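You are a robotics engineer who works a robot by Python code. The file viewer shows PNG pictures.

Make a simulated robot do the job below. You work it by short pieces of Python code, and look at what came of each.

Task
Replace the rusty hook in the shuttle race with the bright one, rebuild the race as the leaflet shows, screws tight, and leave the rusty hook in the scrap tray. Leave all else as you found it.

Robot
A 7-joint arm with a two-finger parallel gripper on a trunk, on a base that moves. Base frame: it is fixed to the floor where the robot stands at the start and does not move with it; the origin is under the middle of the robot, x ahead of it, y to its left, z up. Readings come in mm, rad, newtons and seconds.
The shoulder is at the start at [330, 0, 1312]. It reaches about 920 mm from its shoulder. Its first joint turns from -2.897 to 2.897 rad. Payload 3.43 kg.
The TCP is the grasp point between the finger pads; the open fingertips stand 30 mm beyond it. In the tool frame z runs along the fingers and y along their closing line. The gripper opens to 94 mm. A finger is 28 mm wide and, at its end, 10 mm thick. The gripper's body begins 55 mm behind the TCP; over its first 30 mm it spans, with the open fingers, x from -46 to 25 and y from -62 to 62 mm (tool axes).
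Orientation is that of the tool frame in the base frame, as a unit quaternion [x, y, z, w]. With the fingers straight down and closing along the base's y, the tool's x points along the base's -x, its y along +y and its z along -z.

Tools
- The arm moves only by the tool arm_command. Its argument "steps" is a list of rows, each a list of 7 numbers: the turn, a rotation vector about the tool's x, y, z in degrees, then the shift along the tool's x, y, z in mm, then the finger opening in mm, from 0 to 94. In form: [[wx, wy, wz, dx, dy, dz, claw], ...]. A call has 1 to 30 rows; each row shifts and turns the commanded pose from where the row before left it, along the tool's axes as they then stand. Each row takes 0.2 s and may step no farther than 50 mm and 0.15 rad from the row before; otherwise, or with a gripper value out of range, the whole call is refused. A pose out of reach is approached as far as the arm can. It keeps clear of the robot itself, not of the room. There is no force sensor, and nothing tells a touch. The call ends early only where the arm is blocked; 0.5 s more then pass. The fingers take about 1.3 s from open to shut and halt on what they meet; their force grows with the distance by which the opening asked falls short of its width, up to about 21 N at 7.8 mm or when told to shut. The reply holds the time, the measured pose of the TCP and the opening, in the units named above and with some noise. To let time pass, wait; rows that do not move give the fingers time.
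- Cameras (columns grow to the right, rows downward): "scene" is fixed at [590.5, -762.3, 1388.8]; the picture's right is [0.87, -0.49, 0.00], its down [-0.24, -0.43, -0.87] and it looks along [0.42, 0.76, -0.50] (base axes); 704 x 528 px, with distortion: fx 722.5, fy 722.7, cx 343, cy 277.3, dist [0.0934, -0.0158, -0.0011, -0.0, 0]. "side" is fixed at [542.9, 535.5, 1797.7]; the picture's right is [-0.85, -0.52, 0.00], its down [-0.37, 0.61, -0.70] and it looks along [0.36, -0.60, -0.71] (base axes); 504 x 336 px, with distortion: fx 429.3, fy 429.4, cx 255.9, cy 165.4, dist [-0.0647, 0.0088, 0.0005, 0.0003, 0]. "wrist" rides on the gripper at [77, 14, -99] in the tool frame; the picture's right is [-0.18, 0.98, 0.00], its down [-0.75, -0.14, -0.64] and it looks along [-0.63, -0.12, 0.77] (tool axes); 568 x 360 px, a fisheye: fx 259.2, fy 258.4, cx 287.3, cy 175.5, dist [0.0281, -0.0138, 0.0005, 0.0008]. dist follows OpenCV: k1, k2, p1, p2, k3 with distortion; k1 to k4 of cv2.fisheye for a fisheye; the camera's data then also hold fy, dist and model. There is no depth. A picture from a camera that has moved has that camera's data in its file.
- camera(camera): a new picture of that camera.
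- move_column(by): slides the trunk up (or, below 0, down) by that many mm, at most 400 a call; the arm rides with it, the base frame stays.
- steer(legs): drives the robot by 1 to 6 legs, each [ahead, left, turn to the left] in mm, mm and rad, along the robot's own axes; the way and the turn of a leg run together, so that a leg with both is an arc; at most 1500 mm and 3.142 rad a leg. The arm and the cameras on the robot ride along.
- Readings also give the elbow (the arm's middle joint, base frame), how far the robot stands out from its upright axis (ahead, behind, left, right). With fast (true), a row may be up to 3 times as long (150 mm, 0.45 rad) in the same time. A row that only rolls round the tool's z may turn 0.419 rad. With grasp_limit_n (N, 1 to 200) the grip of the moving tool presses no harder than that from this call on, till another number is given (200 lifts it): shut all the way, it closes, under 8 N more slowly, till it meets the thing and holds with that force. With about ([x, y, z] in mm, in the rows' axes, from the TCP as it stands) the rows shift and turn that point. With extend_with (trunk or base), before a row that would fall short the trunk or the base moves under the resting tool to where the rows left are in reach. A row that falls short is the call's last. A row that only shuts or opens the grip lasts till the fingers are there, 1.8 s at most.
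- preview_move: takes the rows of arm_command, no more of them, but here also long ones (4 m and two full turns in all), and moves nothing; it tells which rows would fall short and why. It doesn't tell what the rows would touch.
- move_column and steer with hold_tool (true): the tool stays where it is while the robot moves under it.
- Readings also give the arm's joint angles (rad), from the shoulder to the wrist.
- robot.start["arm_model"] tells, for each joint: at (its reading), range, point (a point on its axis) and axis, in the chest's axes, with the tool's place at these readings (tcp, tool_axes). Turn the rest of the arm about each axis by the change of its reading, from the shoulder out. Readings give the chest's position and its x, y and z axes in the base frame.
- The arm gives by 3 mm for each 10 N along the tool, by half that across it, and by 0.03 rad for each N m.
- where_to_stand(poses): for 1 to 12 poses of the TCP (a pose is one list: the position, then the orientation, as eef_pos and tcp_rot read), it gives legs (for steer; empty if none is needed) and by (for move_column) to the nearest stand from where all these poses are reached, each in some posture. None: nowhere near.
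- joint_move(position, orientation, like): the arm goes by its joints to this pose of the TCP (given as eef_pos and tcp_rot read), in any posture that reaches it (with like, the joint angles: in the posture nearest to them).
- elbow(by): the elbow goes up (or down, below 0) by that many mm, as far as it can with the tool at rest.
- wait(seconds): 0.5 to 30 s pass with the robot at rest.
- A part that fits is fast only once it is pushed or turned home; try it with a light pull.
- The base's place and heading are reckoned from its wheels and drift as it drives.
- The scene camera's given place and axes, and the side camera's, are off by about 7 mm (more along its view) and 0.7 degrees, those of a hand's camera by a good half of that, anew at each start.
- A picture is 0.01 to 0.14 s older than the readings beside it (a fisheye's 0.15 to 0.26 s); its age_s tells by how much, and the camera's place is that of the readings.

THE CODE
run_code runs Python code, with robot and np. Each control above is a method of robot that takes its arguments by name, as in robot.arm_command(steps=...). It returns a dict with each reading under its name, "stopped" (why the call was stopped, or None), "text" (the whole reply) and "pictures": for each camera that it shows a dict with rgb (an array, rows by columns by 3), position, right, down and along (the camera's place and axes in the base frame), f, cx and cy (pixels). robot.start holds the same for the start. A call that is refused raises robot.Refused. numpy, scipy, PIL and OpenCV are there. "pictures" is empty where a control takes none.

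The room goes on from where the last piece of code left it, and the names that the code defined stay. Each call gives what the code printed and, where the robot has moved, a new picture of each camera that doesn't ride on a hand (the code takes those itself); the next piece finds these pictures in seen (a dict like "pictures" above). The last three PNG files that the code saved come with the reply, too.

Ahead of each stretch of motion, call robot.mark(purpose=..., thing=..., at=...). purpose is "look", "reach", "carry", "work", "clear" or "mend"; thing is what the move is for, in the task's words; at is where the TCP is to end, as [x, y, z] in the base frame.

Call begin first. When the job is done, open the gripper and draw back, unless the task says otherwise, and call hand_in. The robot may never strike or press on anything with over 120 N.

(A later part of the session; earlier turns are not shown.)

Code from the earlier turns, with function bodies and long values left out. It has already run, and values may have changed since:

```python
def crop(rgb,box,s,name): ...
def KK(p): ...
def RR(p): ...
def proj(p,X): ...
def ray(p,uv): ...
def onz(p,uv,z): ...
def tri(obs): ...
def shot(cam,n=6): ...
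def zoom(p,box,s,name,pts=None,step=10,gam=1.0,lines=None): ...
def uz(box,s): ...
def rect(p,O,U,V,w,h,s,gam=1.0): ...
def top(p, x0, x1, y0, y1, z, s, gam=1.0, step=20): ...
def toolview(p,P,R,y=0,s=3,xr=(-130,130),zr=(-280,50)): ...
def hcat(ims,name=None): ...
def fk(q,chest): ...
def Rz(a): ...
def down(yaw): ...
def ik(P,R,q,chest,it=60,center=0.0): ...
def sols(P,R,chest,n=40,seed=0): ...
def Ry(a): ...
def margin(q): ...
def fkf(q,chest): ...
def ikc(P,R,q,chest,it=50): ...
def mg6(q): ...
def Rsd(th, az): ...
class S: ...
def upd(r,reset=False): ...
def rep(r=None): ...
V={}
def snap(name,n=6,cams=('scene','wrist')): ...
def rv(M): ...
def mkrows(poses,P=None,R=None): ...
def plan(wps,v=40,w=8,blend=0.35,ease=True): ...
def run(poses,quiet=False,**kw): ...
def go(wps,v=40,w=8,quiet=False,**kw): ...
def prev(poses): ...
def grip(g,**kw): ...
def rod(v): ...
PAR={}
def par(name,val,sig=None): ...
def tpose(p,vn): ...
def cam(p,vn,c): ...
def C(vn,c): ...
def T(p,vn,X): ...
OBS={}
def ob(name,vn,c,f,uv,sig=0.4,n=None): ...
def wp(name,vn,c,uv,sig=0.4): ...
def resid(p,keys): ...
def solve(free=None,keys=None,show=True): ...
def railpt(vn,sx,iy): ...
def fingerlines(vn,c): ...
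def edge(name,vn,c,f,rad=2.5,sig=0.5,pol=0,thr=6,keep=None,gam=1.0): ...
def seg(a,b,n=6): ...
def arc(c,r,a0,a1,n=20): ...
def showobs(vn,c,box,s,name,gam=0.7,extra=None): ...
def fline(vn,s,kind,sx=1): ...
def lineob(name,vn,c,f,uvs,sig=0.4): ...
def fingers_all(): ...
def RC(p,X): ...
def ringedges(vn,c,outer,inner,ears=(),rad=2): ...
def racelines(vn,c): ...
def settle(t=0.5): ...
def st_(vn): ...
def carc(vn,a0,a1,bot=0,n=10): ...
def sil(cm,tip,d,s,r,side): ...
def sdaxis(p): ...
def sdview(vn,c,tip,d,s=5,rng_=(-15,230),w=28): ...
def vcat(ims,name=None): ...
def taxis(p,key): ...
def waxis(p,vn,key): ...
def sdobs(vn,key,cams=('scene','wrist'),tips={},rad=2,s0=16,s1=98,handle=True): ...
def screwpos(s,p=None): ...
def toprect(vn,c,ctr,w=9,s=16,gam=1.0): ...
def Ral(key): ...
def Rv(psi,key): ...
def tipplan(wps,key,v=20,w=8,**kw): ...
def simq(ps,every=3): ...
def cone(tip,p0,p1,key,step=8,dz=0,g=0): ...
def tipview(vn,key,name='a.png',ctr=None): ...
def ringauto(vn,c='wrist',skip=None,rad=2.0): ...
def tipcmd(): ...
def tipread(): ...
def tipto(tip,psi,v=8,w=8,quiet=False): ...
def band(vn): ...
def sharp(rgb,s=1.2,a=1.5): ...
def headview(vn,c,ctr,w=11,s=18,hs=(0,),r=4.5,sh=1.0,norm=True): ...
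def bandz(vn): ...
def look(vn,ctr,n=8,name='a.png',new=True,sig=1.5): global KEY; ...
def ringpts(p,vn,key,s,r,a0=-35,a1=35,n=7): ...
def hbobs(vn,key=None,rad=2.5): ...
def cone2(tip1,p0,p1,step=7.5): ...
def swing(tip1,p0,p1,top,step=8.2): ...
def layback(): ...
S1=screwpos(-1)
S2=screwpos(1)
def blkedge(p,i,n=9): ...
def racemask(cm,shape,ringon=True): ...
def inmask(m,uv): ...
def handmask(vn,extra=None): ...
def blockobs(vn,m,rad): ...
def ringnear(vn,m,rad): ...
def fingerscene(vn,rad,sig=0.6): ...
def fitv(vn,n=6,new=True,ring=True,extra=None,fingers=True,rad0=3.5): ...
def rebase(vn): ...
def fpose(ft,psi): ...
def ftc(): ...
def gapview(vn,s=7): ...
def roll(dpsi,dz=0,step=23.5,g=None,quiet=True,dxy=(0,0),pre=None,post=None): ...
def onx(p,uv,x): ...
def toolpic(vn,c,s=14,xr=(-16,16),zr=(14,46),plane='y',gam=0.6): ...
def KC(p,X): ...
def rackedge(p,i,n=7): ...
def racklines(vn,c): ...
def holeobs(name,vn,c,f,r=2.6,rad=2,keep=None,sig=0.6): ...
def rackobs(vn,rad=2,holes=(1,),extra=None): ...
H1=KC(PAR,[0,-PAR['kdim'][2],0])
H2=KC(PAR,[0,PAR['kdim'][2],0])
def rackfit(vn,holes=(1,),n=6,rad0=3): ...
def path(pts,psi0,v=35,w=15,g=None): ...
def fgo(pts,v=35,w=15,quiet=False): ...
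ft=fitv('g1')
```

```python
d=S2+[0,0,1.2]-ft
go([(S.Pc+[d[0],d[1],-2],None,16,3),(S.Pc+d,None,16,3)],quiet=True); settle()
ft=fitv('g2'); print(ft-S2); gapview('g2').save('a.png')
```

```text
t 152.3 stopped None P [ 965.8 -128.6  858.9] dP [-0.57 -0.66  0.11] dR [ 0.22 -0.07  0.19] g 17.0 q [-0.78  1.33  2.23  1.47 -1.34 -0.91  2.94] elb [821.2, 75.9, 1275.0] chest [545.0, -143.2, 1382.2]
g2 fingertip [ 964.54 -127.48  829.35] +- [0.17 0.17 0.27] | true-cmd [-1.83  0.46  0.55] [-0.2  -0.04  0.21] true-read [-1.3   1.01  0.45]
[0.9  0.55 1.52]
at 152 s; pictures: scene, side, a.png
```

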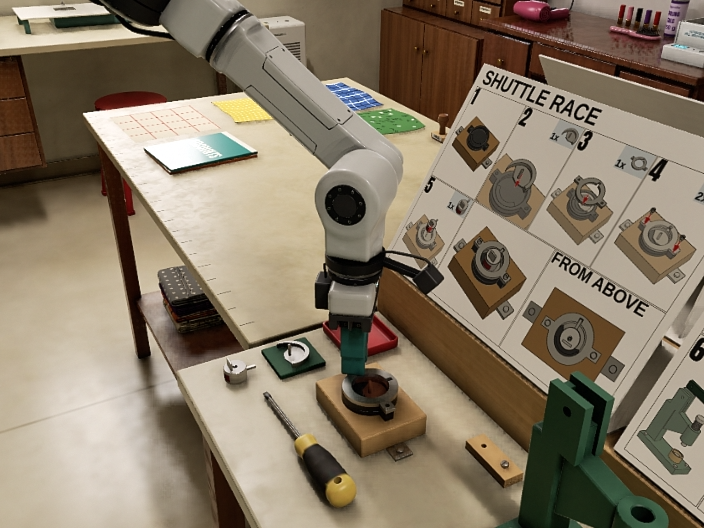

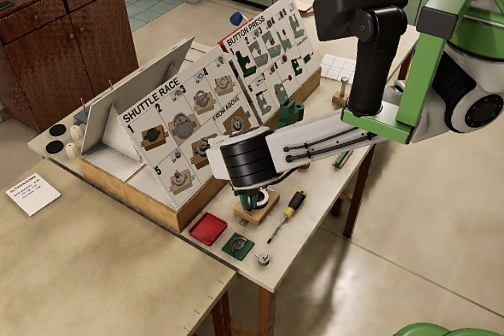

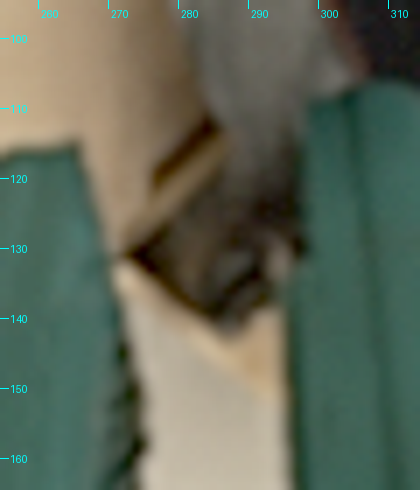

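```python
robot.mark(purpose='work',thing='spin the far screw out',at=(S2+[0,0,36]).round().tolist())
run([(S.Pc+[-0.6,-0.4,-0.3],S.Rc,16),(S.Pc+[-0.6,-0.4,-0.3],S.Rc,0)])
roll(355,dz=0.9,quiet=False)
roll(-75,g=16,pre=16); settle()
ft=fitv('g3'); print(ft-S2)
hcat([gapview('g3'),headview('g3','scene',S2+[0,0,1.2],hs=(),w=11,s=18,r=4.25),headview('g3','scene',S2+[0,0,1.2],hs=(0,4.2),w=11,s=18,r=4.25)],'a.png')
```

```text
t 153.1 stopped None P [ 966.1 -129.1  858.9] dP [ 0.33 -0.76  0.41] dR [ 0.11 -0.04  0.19] g 8.3 q [-0.78  1.33  2.23  1.47 -1.35 -0.91  2.94] elb [821.2, 75.9, 1275.0] chest [544.9, -143.3, 1382.3]
t 156.8 stopped None P [ 965.6 -130.2  859. ] dP [-0.17 -1.86 -0.39] dR [-0.02  0.26  0.44] g 8.3 q [-1.12  0.53  1.39  1.58 -0.53 -1.67 -2.7 ] elb [659.8, 12.9, 1066.6] chest [544.8, -145.3, 1381.0]
t 159.1 stopped None P [ 965.4 -127.9  860.3] dP [-0.37  0.44  0.91] dR [ 0.06 -0.1   0.52] g 16.0 q [-1.08  0.79  1.65  1.53 -0.79 -1.49 -1.62] elb [704.7, 69.4, 1119.6] chest [544.8, -145.2, 1381.1]
g3 fingertip [ 964.89 -127.28  829.64] +- [0.15 0.14 0.25] | true-cmd [-0.88  1.06  0.24] [ 0.01 -0.26  0.34] true-read [-0.56  0.59 -0.66]
[1.25 0.75 1.82]
at 159 s; pictures: scene, side, a.png
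```

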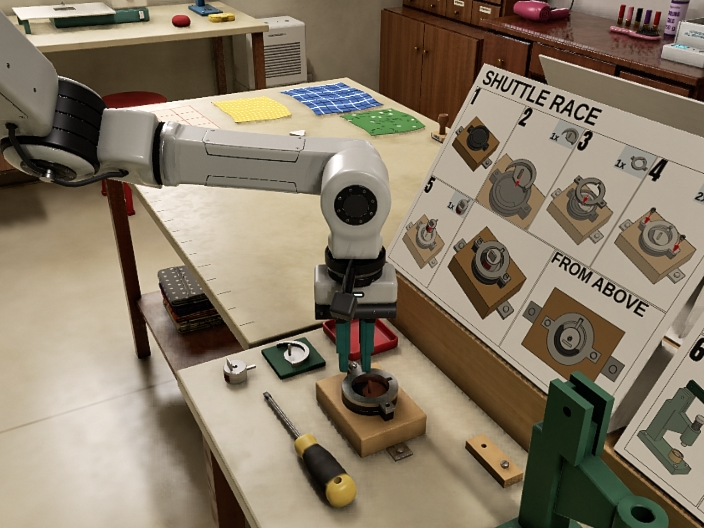

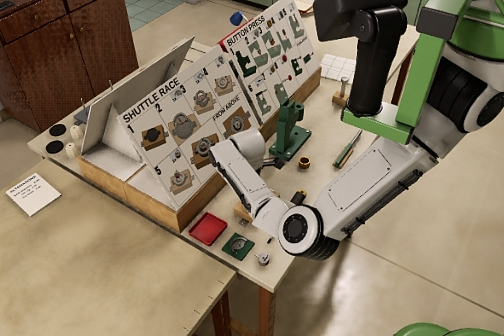

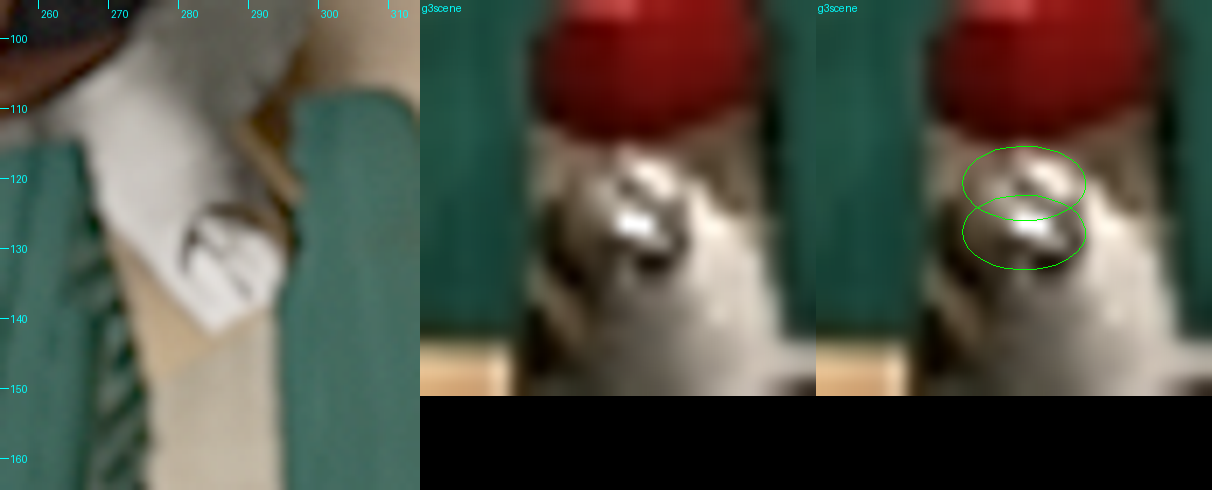

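```python
roll(-280,dxy=(-0.7,-0.4),dz=-0.3)
for i in range(3):
    roll(355,dz=0.85,g=0,pre=0,quiet=False)
    if i<2: roll(-355,g=16,pre=16,dz=-0.1)
roll(-75,g=16,pre=16); settle()
ft=fitv('g4'); print(ft-S2)
hcat([gapview('g4'),headview('g4','scene',S2+[0,0,1.2],hs=(),w=11,s=18,r=4.25),headview('g4','scene',S2+[0,0,1.2],hs=(2.4,6.6),w=11,s=18,r=4.25)],'a.png')
```

```text
t 166.4 stopped None P [ 965.  -128.3  860.8] dP [-0.07  0.44  0.86] dR [-0.4  -0.09  0.8 ] g 7.8 q [-1.13  0.54  1.41  1.59 -0.54 -1.66 -2.72] elb [664.3, 14.5, 1068.0] chest [545.0, -144.6, 1381.3]
t 175.0 stopped None P [ 964.4 -128.6  863.2] dP [-0.67  0.14  2.51] dR [-0.17  0.19  0.44] g 7.9 q [-1.12  0.56  1.42  1.58 -0.56 -1.66 -2.73] elb [667.1, 22.6, 1071.3] chest [546.3, -144.3, 1380.2]
t 183.9 stopped None P [ 964.9 -129.   864.6] dP [-0.17 -0.26  3.16] dR [0.08 0.21 0.44] g 7.5 q [-1.12  0.57  1.43  1.58 -0.57 -1.66 -2.74] elb [668.2, 24.6, 1074.4] chest [546.2, -144.4, 1380.2]
t 186.4 stopped None P [ 964.7 -129.8  865.9] dP [-0.37 -1.06  4.46] dR [ 0.22 -0.14  0.26] g 15.6 q [-1.07  0.83  1.69  1.55 -0.83 -1.47 -1.65] elb [708.4, 73.3, 1129.6] chest [546.2, -144.3, 1379.8]
g4 fingertip [ 963.57 -128.27  835.22] +- [0.16 0.16 0.25] | true-cmd [-1.5   0.47  3.78] [ 0.12 -0.23  0.24] true-read [-1.2   1.42 -0.68]
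[-0.07 -0.24  7.4 ]
at 186 s; pictures: scene, side, a.png
```

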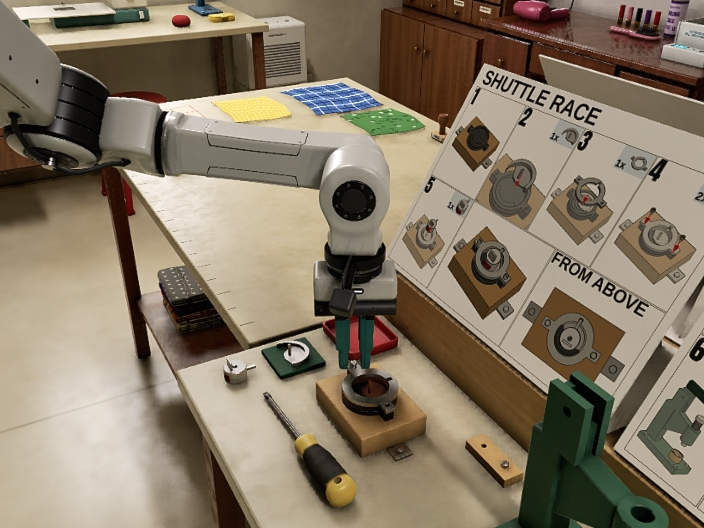

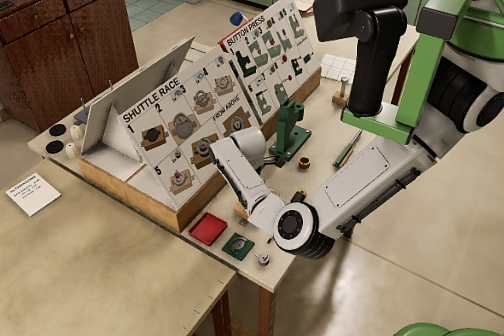

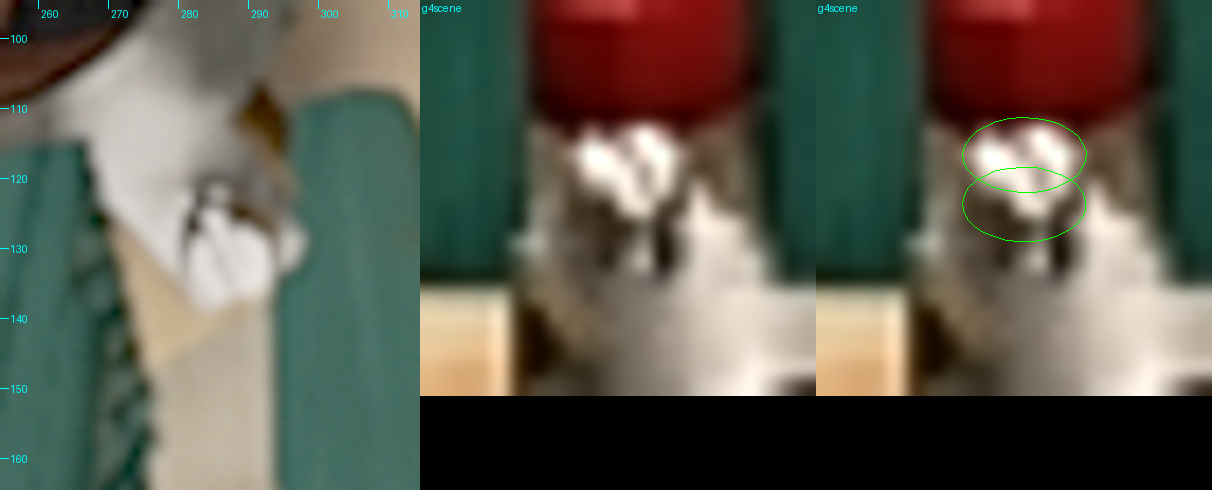

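```python
S.Pc=S.Pc+np.array([-1.0,0.3,3.8])
roll(-280,dz=-4.6); settle()
ft=fitv('g5'); print(ft-S2)
```

```text
t 189.7 stopped None P [ 964.  -129.9  860.8] dP [-0.07 -1.46  0.16] dR [-0.04 -0.11  0.44] g 15.6 q [-0.77  1.35  2.24  1.48 -1.36 -0.89  2.93] elb [821.6, 80.5, 1279.0] chest [546.4, -143.6, 1384.0]
g5 fingertip [ 963.33 -128.12  830.7 ] +- [0.18 0.18 0.27] | true-cmd [-0.74  0.32  0.05] [-0.48 -0.    0.59] true-read [-0.73  1.8  -0.1 ]
[-0.31 -0.09  2.87]
at 190 s; pictures: scene, side
```

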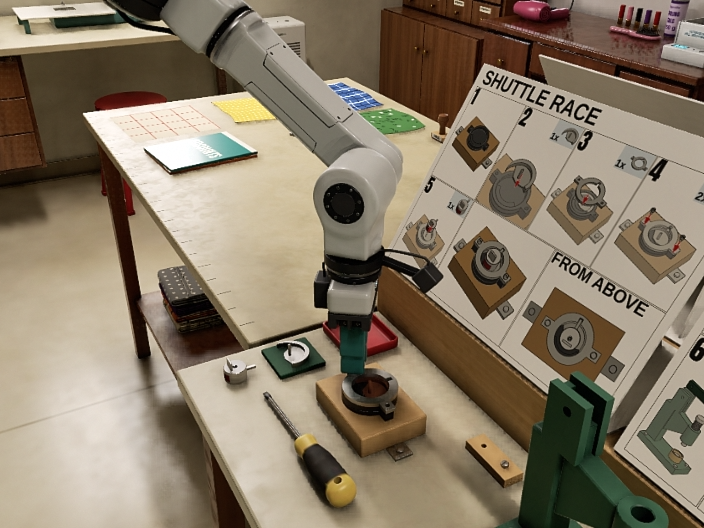

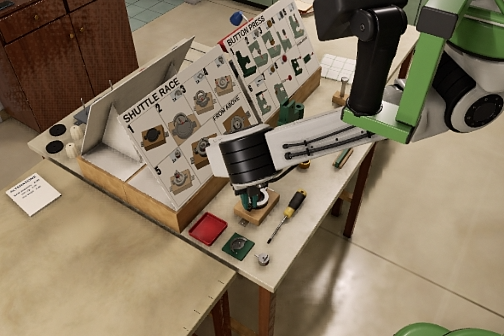

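```python
z0=S.P[2]
roll(355,dz=4,g=0,pre=0,quiet=False); settle(); print('rise',S.P[2]-z0)
ft=fitv('g6'); print(ft-S2); gapview('g6').save('a.png')
```

```text
t 194.0 stopped None P [ 964.3 -128.1  864.7] dP [0.23 0.34 0.06] dR [0.3  0.13 0.55] g 8.1 q [-1.12  0.59  1.45  1.58 -0.58 -1.65 -2.76] elb [670.0, 26.0, 1077.4] chest [546.3, -143.6, 1383.7]
t 194.5 stopped None P [ 964.3 -128.2  864.8] dP [0.23 0.24 0.16] dR [0.34 0.24 0.29] g 8.1 q [-1.12  0.59  1.45  1.58 -0.58 -1.65 -2.76] elb [670.6, 30.3, 1078.8] chest [546.3, -143.6, 1383.6]
rise 4.0
g6 fingertip [ 963.46 -127.7   833.7 ] +- [0.18 0.18 0.25] | true-cmd [-0.61  0.74 -0.95] [-0.11  0.26  0.42] true-read [-0.72  0.32 -1.11]
[-0.18  0.33  5.87]
at 195 s; pictures: scene, side, a.png
```

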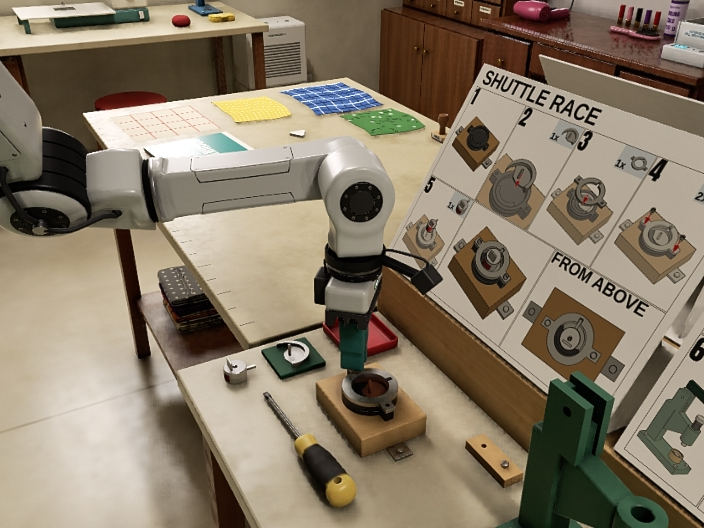

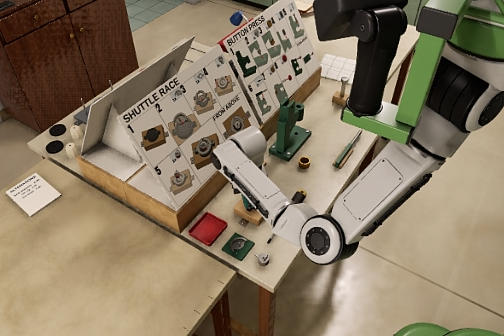

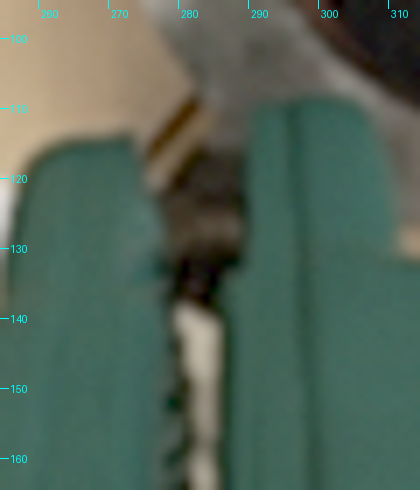

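```python
robot.mark(purpose='carry',thing='far screw, to the screw rack',at=(H2+[0,0,31]).round().tolist())
go([(S.Pc+[0,0,6],None,0,2.5)])
if abs(S.P[2]-S.Pc[2])<2.5 and S.g>6:
    fgo([(ftc()+[0,0,12],S.psi,0,8),([995,-225,848],54,0)],w=8); settle()
    ft=fitv('g7',8)
    hcat([toolpic('g7','scene'),toolpic('g7','wrist'),gapview('g7')],'a.png')
    zoom(V['g7']['scene'],(330,350,450,435),8,'b.png',lines=racelines('g7','scene'))
```

```text
t 195.6 stopped None P [ 963.8 -128.6  869.8] dP [-0.27 -0.16 -0.84] dR [0.34 0.24 0.29] g 8.1 q [-1.12  0.59  1.45  1.59 -0.59 -1.66 -2.76] elb [672.2, 31.4, 1078.3] chest [546.3, -143.6, 1383.6]
t 198.8 stopped None P [ 995.7 -226.6  875.5] dP [ 0.7 -1.6 -2.5] dR [0.1  0.31 0.51] g 8.1 q [-0.74  0.84  1.57  1.42 -0.85 -1.48 -1.67] elb [775.4, 15.6, 1135.8] chest [545.3, -144.4, 1382.3]
t 199.3 stopped None P [ 995.8 -226.5  875.6] dP [ 0.8 -1.5 -2.4] dR [0.05 0.15 0.51] g 8.1 q [-0.74  0.84  1.57  1.42 -0.85 -1.48 -1.67] elb [775.4, 15.6, 1135.8] chest [545.3, -144.5, 1382.3]
g7 fingertip [ 995.35 -223.85  845.36] +- [0.23 0.24 0.35] | true-cmd [ 0.35  1.15 -2.64] [0.27 0.28 0.59] true-read [-0.37  2.62 -0.24]
at 199 s; pictures: scene, side, a.png, b.png
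```

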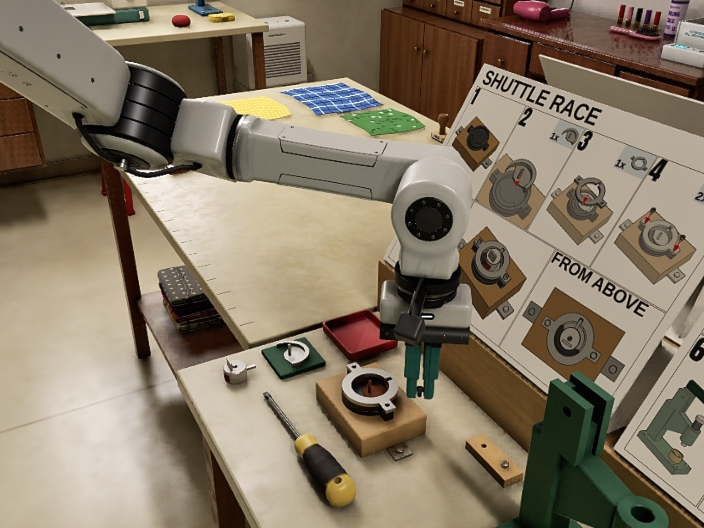

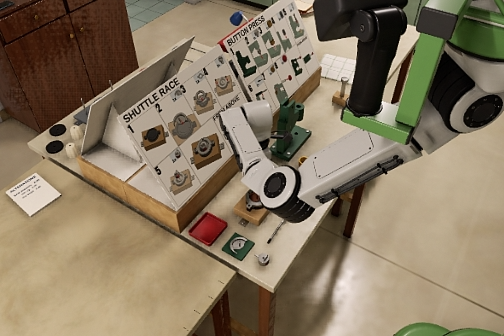

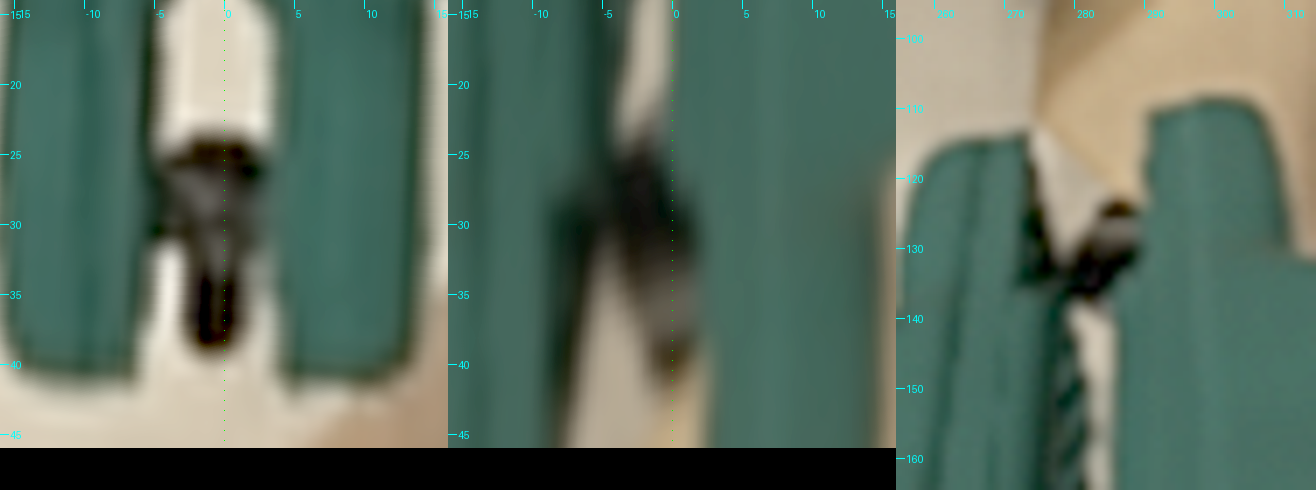

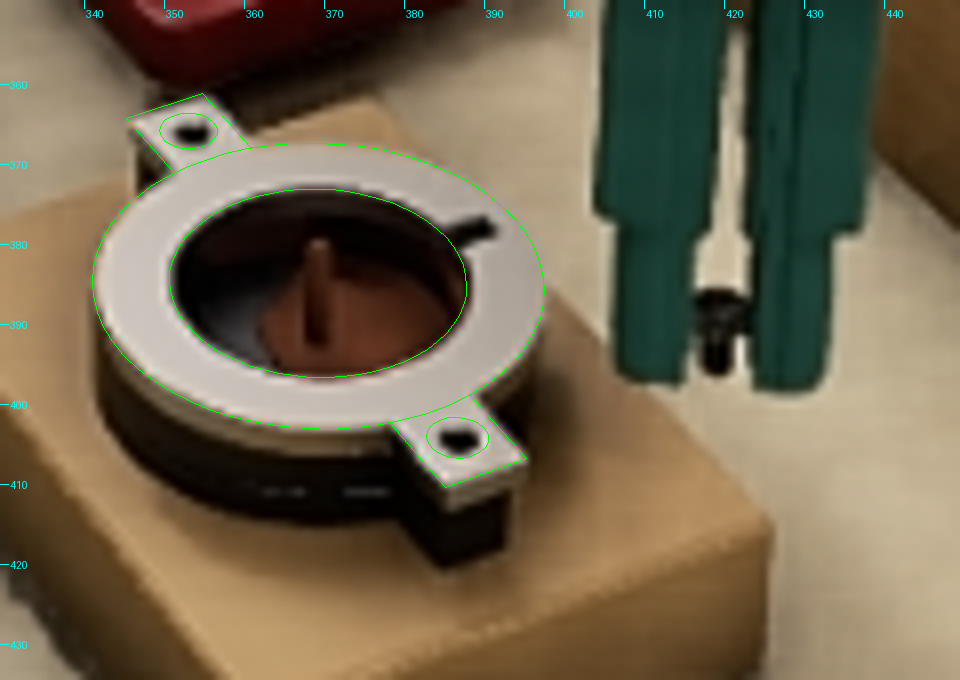

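```python
S.Pc=S.Pc+np.array([0.2,1.3,-2.2])
fgo([(H2+[-6,6,32],-1.5,0,25),(H2+[0,0,12.5],-1.5,0,9)],w=8); settle()
S.lastoff=np.array([0,0,0.])
def rackfit(vn,holes=(1,),n=6,rad0=3):
    snap(vn,n); par('e_'+vn,np.zeros(6),[2,2,2,.004,.004,.004]); PAR['e_'+vn][:3]=V[vn]['Pc']+S.lastoff-V[vn]['P']
    for it in range(4):
        rackobs(vn,[rad0+1.5,rad0,2,1.5][it],holes); fingerscene(vn,1.5); solve(['e_'+vn],[k for k in OBS if k[1]==vn],show=False)
    P,R=tpose(PAR,vn); S.lastoff=P-V[vn]['Pc']; st_(vn); return P+R@[0,0,30.]
ft=rackfit('r6',holes=()); print(T(PAR,'r6',[0,0,37.9])-H2)
showobs('r6','wrist',(195,80,335,165),9,'a.png',extra=racklines('r6','wrist')[1:],gam=0.55); showobs('r6','scene',(450,380,550,495),7,'b.png')
```

```text
t 201.7 stopped None P [1044.5 -289.7  833.8] dP [ 0.68 -2.59  0.52] dR [-0.12 -0.11  0.47] g 8.1 q [-0.41  0.93  1.57  1.02 -1.   -1.25 -0.69] elb [833.4, -61.3, 1159.5] chest [545.4, -144.5, 1382.0]
t 202.2 stopped None P [1044.5 -289.3  834. ] dP [ 0.68 -2.19  0.72] dR [-0.23 -0.11  0.58] g 8.1 q [-0.41  0.93  1.57  1.02 -1.   -1.25 -0.7 ] elb [833.4, -61.3, 1159.5] chest [545.3, -144.5, 1382.0]
r6 true [1043.79 -286.41  833.42] true-cmd [-0.03  0.7   0.14] [-0.27 -0.16  0.69] true-read [-0.71  2.89 -0.58]
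[0.08 0.52 4.74]
at 202 s; pictures: scene, side, a.png, b.png
```

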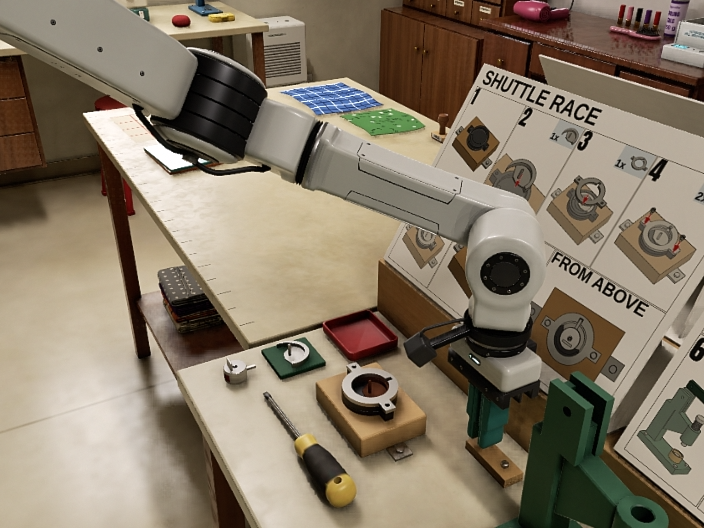

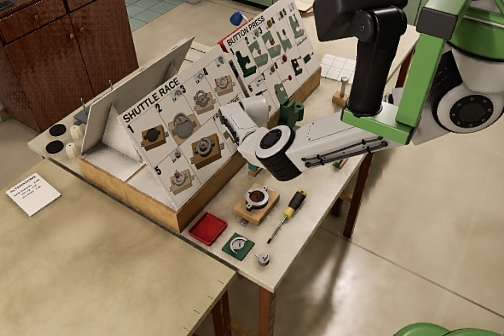

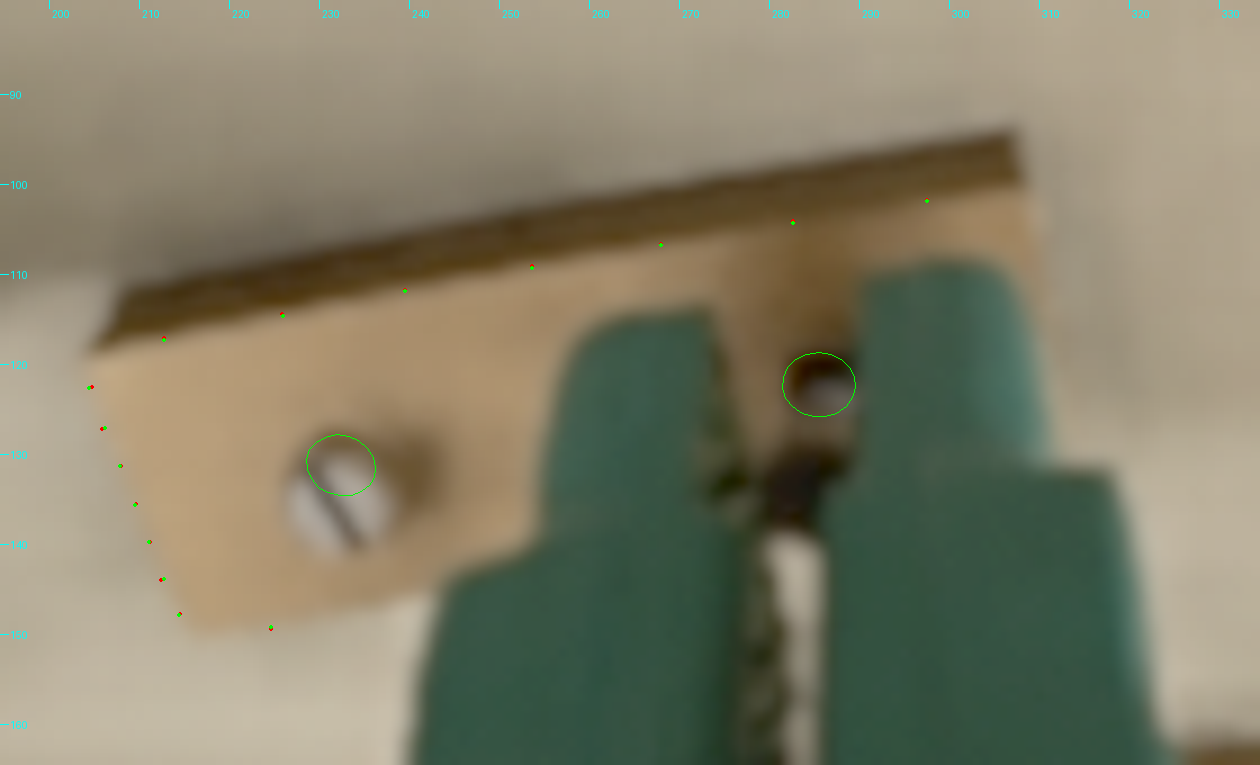

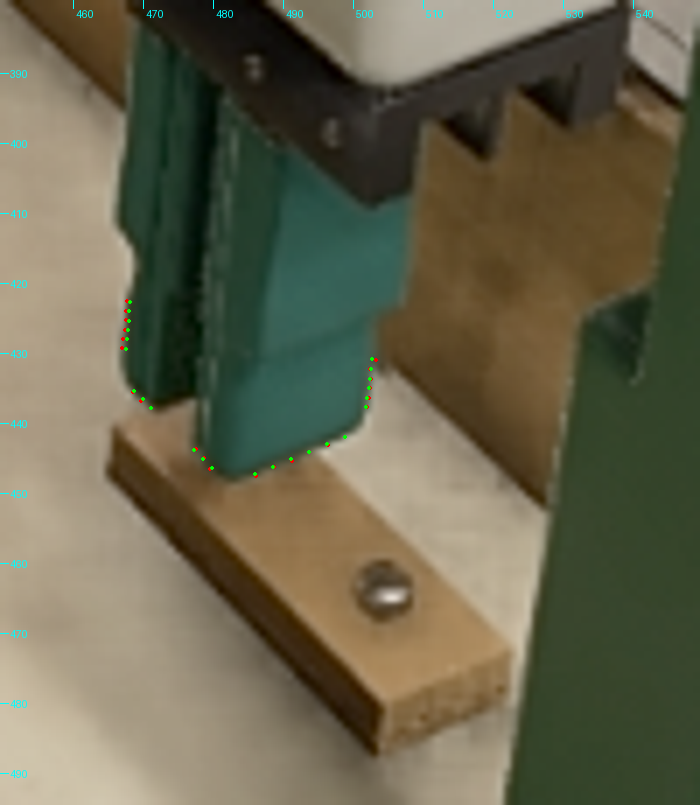

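```python
go([(S.Pc+[0,-0.4,-4.6],None,0,2.5)],quiet=True); settle()
ft=rackfit('r7',holes=(),rad0=2); print(T(PAR,'r7',[0,0,37.9])-H2)
```

```text
t 203.6 stopped None P [1044.7 -288.7  829. ] dP [ 0.88 -1.19  0.32] dR [-0.12 -0.11  0.58] g 8.1 q [-0.4   0.92  1.56  1.01 -1.   -1.24 -0.69] elb [833.6, -66.5, 1158.9] chest [545.3, -144.5, 1382.0]
r7 true [1043.71 -287.11  828.96] true-cmd [-0.11  0.39  0.28] [-0.21 -0.16  0.79] true-read [-0.99  1.59 -0.04]
[-0.   -0.14  0.28]
at 204 s; pictures: scene, side
```

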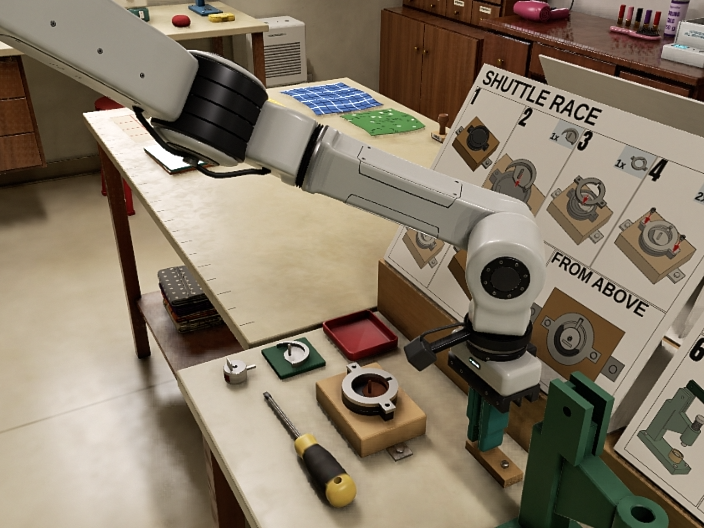

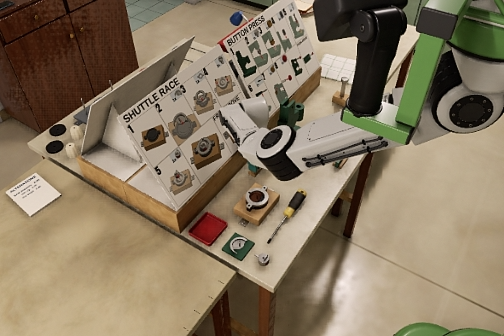

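```python
go([(S.Pc+[0,0,-5.6],None,0,1.6)],quiet=True); settle()
ft=rackfit('r8',holes=(),rad0=2); print(T(PAR,'r8',[0,0,37.9])-H2)
hcat([gapview('r7'),gapview('r8')],'a.png')
```

```text
t 205.3 stopped None P [1043.5 -288.2  824.5] dP [-0.32 -0.69  1.42] dR [-0.12 -0.11  0.58] g 8.1 q [-0.39  0.92  1.56  0.99 -0.99 -1.23 -0.68] elb [833.5, -66.4, 1154.6] chest [545.3, -144.5, 1382.0]
r8 true [1043.97 -287.1   824.02] true-cmd [0.15 0.41 0.94] [-0.23 -0.16  0.85] true-read [ 0.47  1.1  -0.48]
[ 0.26 -0.14 -4.66]
at 205 s; pictures: scene, side, a.png
```

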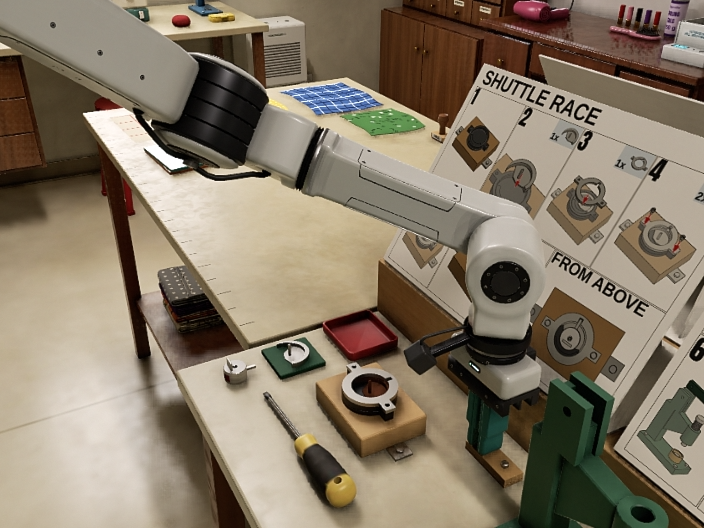

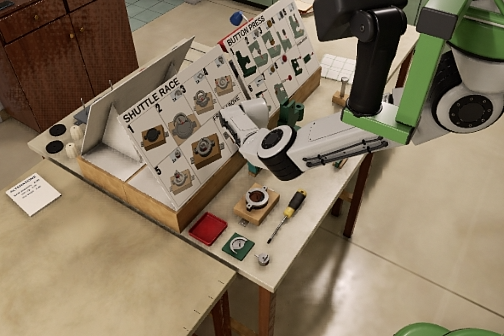

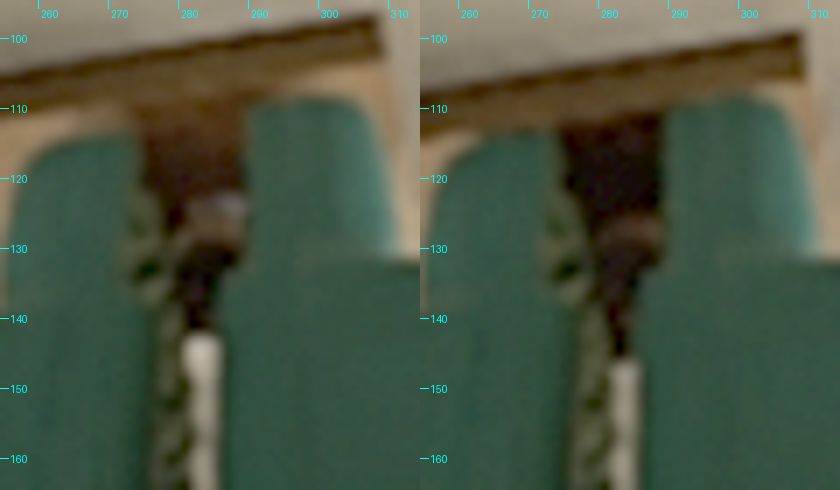

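```python
run([(S.Pc+[0,0,-0.9],S.Rc,0)],quiet=True)
robot.mark(purpose='clear',thing='far screw',at=(S.Pc+[0,0,25]).round().tolist())
grip(17,quiet=True)
RCc=PAR['race'][:3].copy(); YAW=np.degrees(PAR['race'][3])
robot.mark(purpose='reach',thing='ring of the race',at=(RCc+[0,0,26.5]).round().tolist())
fgo([(ftc()+[0,0,24],-1.5,17,11),([1005,-235,846],-25,50),(RCc+[0,0,22],-90+YAW,80),(RCc+[0,0,9],-90+YAW,80,9)],w=8); settle()
ft=fitv('k1'); print(ft-RCc)
showobs('k1','wrist',(170,20,420,215),5,'a.png'); zoom(V['k1']['scene'],(450,420,540,500),8,'b.png')
```

```text
t 210.9 stopped None P [ 962.8 -169.7  869.7] dP [ 0.39 -0.73  2.88] dR [0.   0.16 0.43] g 79.8 q [-0.83  1.16  1.99  1.52 -1.14 -1.17  0.72] elb [798.9, 75.1, 1219.3] chest [545.4, -144.3, 1382.2]
t 211.4 stopped None P [ 962.9 -169.7  869.7] dP [ 0.49 -0.73  2.88] dR [0.   0.16 0.43] g 79.8 q [-0.83  1.16  1.99  1.52 -1.14 -1.17  0.72] elb [798.9, 75.1, 1219.3] chest [545.4, -144.3, 1382.1]
k1 fingertip [ 962.41 -169.27  839.84] +- [0.13 0.15 0.18] | true-cmd [-0.   -0.3   3.02] [-0.04  0.28  0.14] true-read [-0.41  0.42  0.14]
[-0.   -0.3  12.02]
at 211 s; pictures: scene, side, a.png, b.png
```

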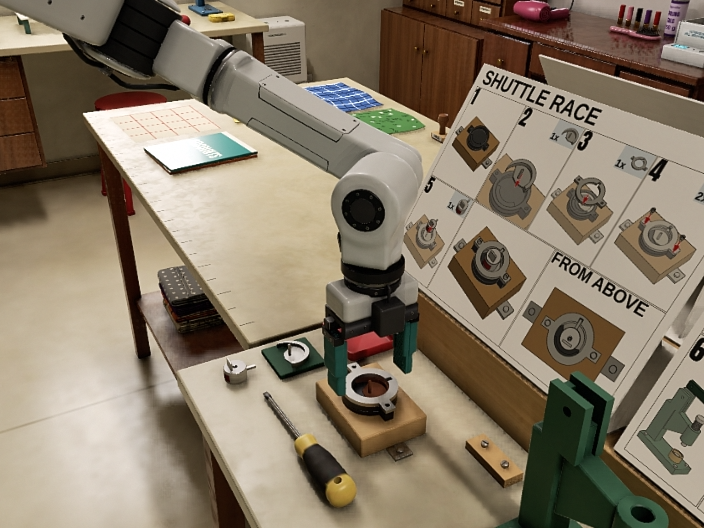

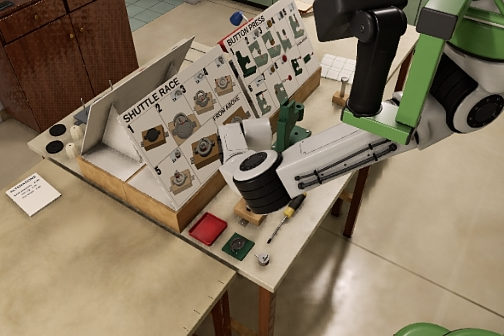

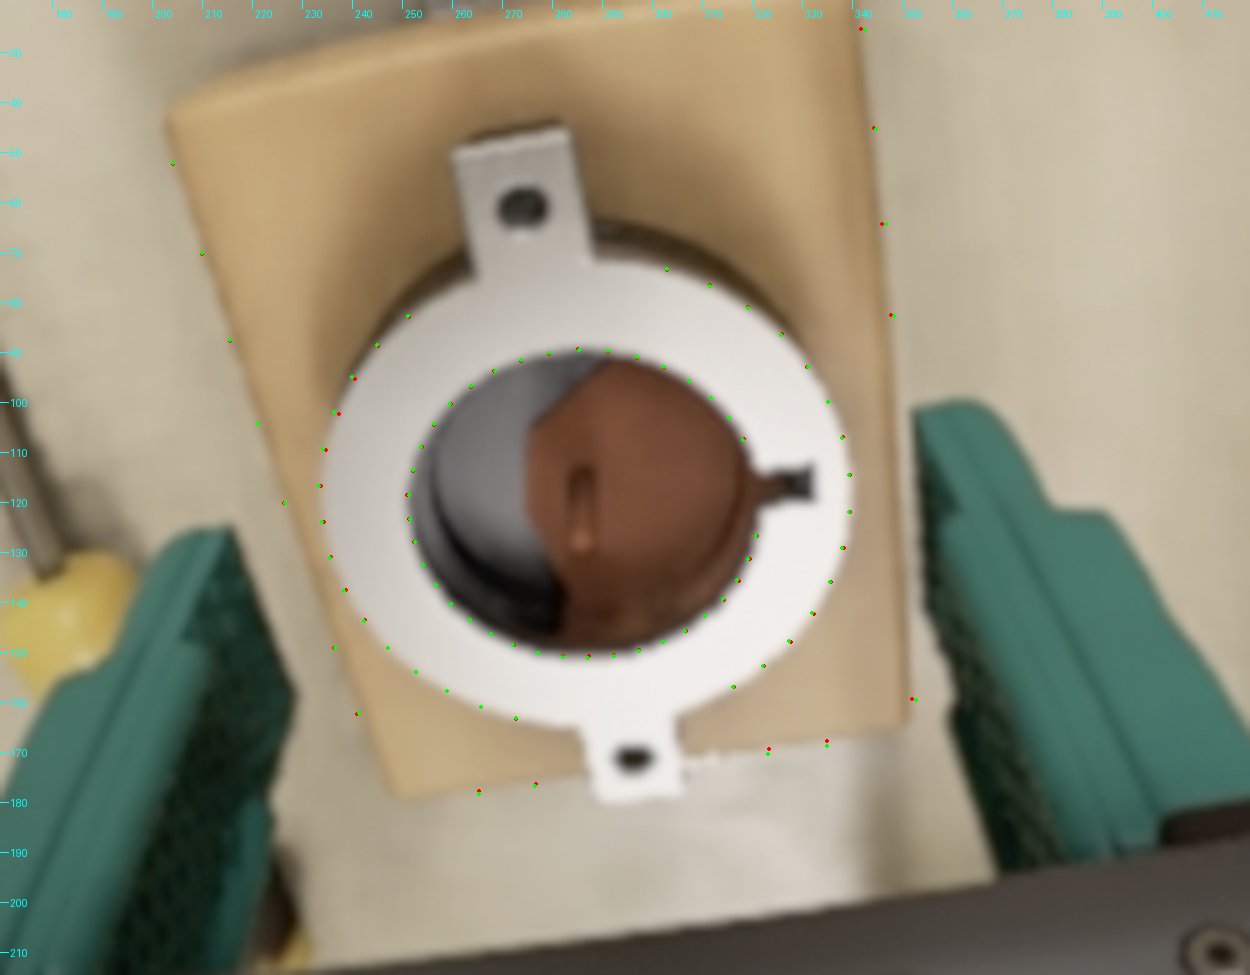

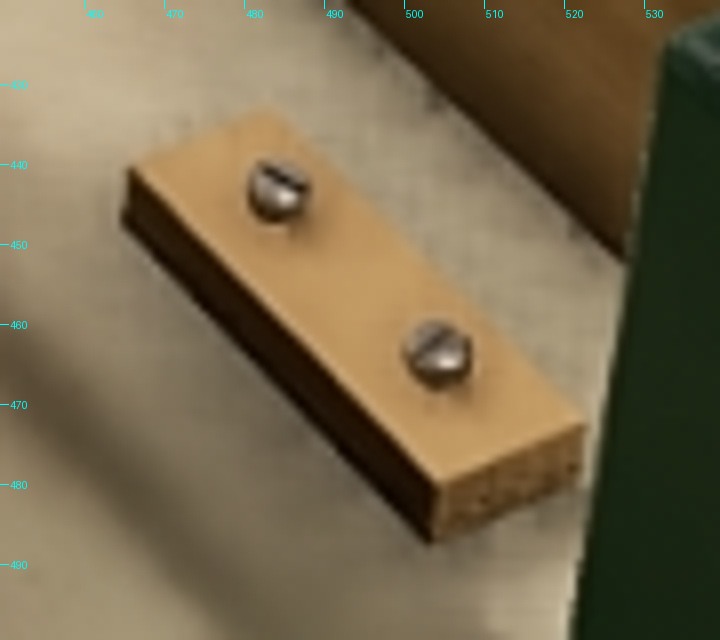

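```python
A=uz((170,20),5); print('ring holes',onz(C('k1','wrist'),[A(523,208),A(634,758)],RCc[2]),S2,S1)
S.Pc=S.Pc+np.array([0,-0.3,3.0])
fgo([(RCc+[0,0,-3.7],S.psi,78,6)],quiet=True); settle()
ft=fitv('k2'); print(ft-RCc)
```

```text
ring holes [[ 964.21 -128.62  827.82]
 [ 961.01 -209.29  827.82]] [ 963.64 -128.03  827.82] [ 961.18 -209.91  827.82]
t 213.8 stopped None P [ 963.2 -171.6  851.8] dP [ 0.79 -2.63 -2.32] dR [0.   0.32 0.43] g 78.4 q [-0.82  1.13  2.    1.48 -1.13 -1.15  0.73] elb [798.0, 68.9, 1208.9] chest [545.4, -144.3, 1382.2]
k2 fingertip [ 962.51 -170.3   823.21] +- [0.11 0.12 0.17] | true-cmd [ 0.1  -1.33 -0.91] [-0.1   0.36  0.13] true-read [-0.52  1.3   1.41]
[ 0.1  -1.33 -4.61]
at 214 s; pictures: scene, side
```

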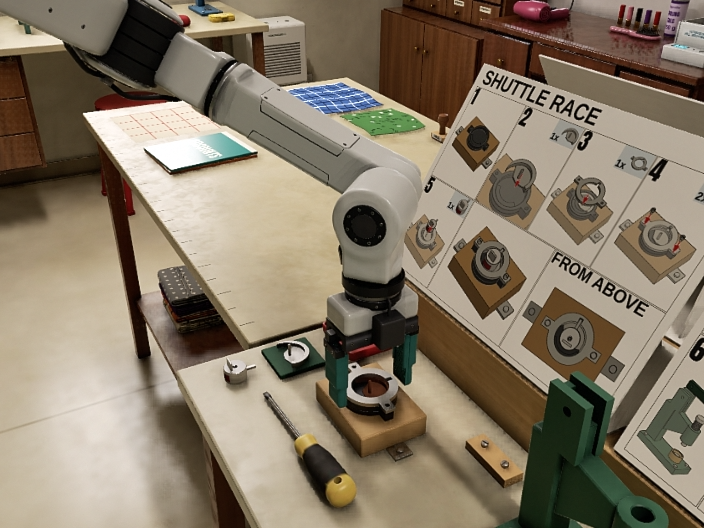

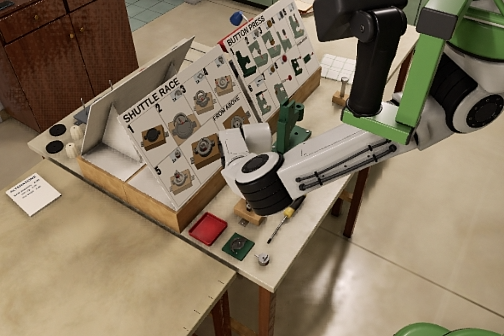

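```python
P=S.Pc+[0,1.0,0.7]; run([(P,S.Rc,78),(P,S.Rc,0)])
RP=np.array([960,-310,780.3])
robot.mark(purpose='carry',thing='ring, to a free spot on the table',at=(RP+[0,0,30.5]).round().tolist())
fgo([(ftc()+[0,0,8],S.psi,0,3.5),(ftc()+[0,0,26],S.psi,0,12)],quiet=True); settle()
v=snap('k3',8)
zoom(v['wrist'],(170,0,420,215),5,'a.png',gam=0.7); zoom(v['scene'],(315,330,435,435),9,'b.png',gam=0.6)
```

```text
t 215.2 stopped None P [ 962.9 -171.2  852.3] dP [ 0.49 -3.23 -2.52] dR [0.   0.32 0.43] g 67.9 q [-0.82  1.13  2.    1.48 -1.13 -1.15  0.74] elb [798.0, 68.9, 1208.9] chest [545.3, -144.3, 1382.2]
t 217.3 stopped None P [ 963.8 -169.4  879.8] dP [ 1.39 -1.43 -1.02] dR [-0.08  0.24  0.43] g 67.6 q [-0.83  1.18  1.99  1.54 -1.16 -1.18  0.71] elb [797.8, 80.0, 1225.2] chest [544.4, -143.3, 1380.8]
at 217 s; pictures: scene, side, a.png, b.png
```

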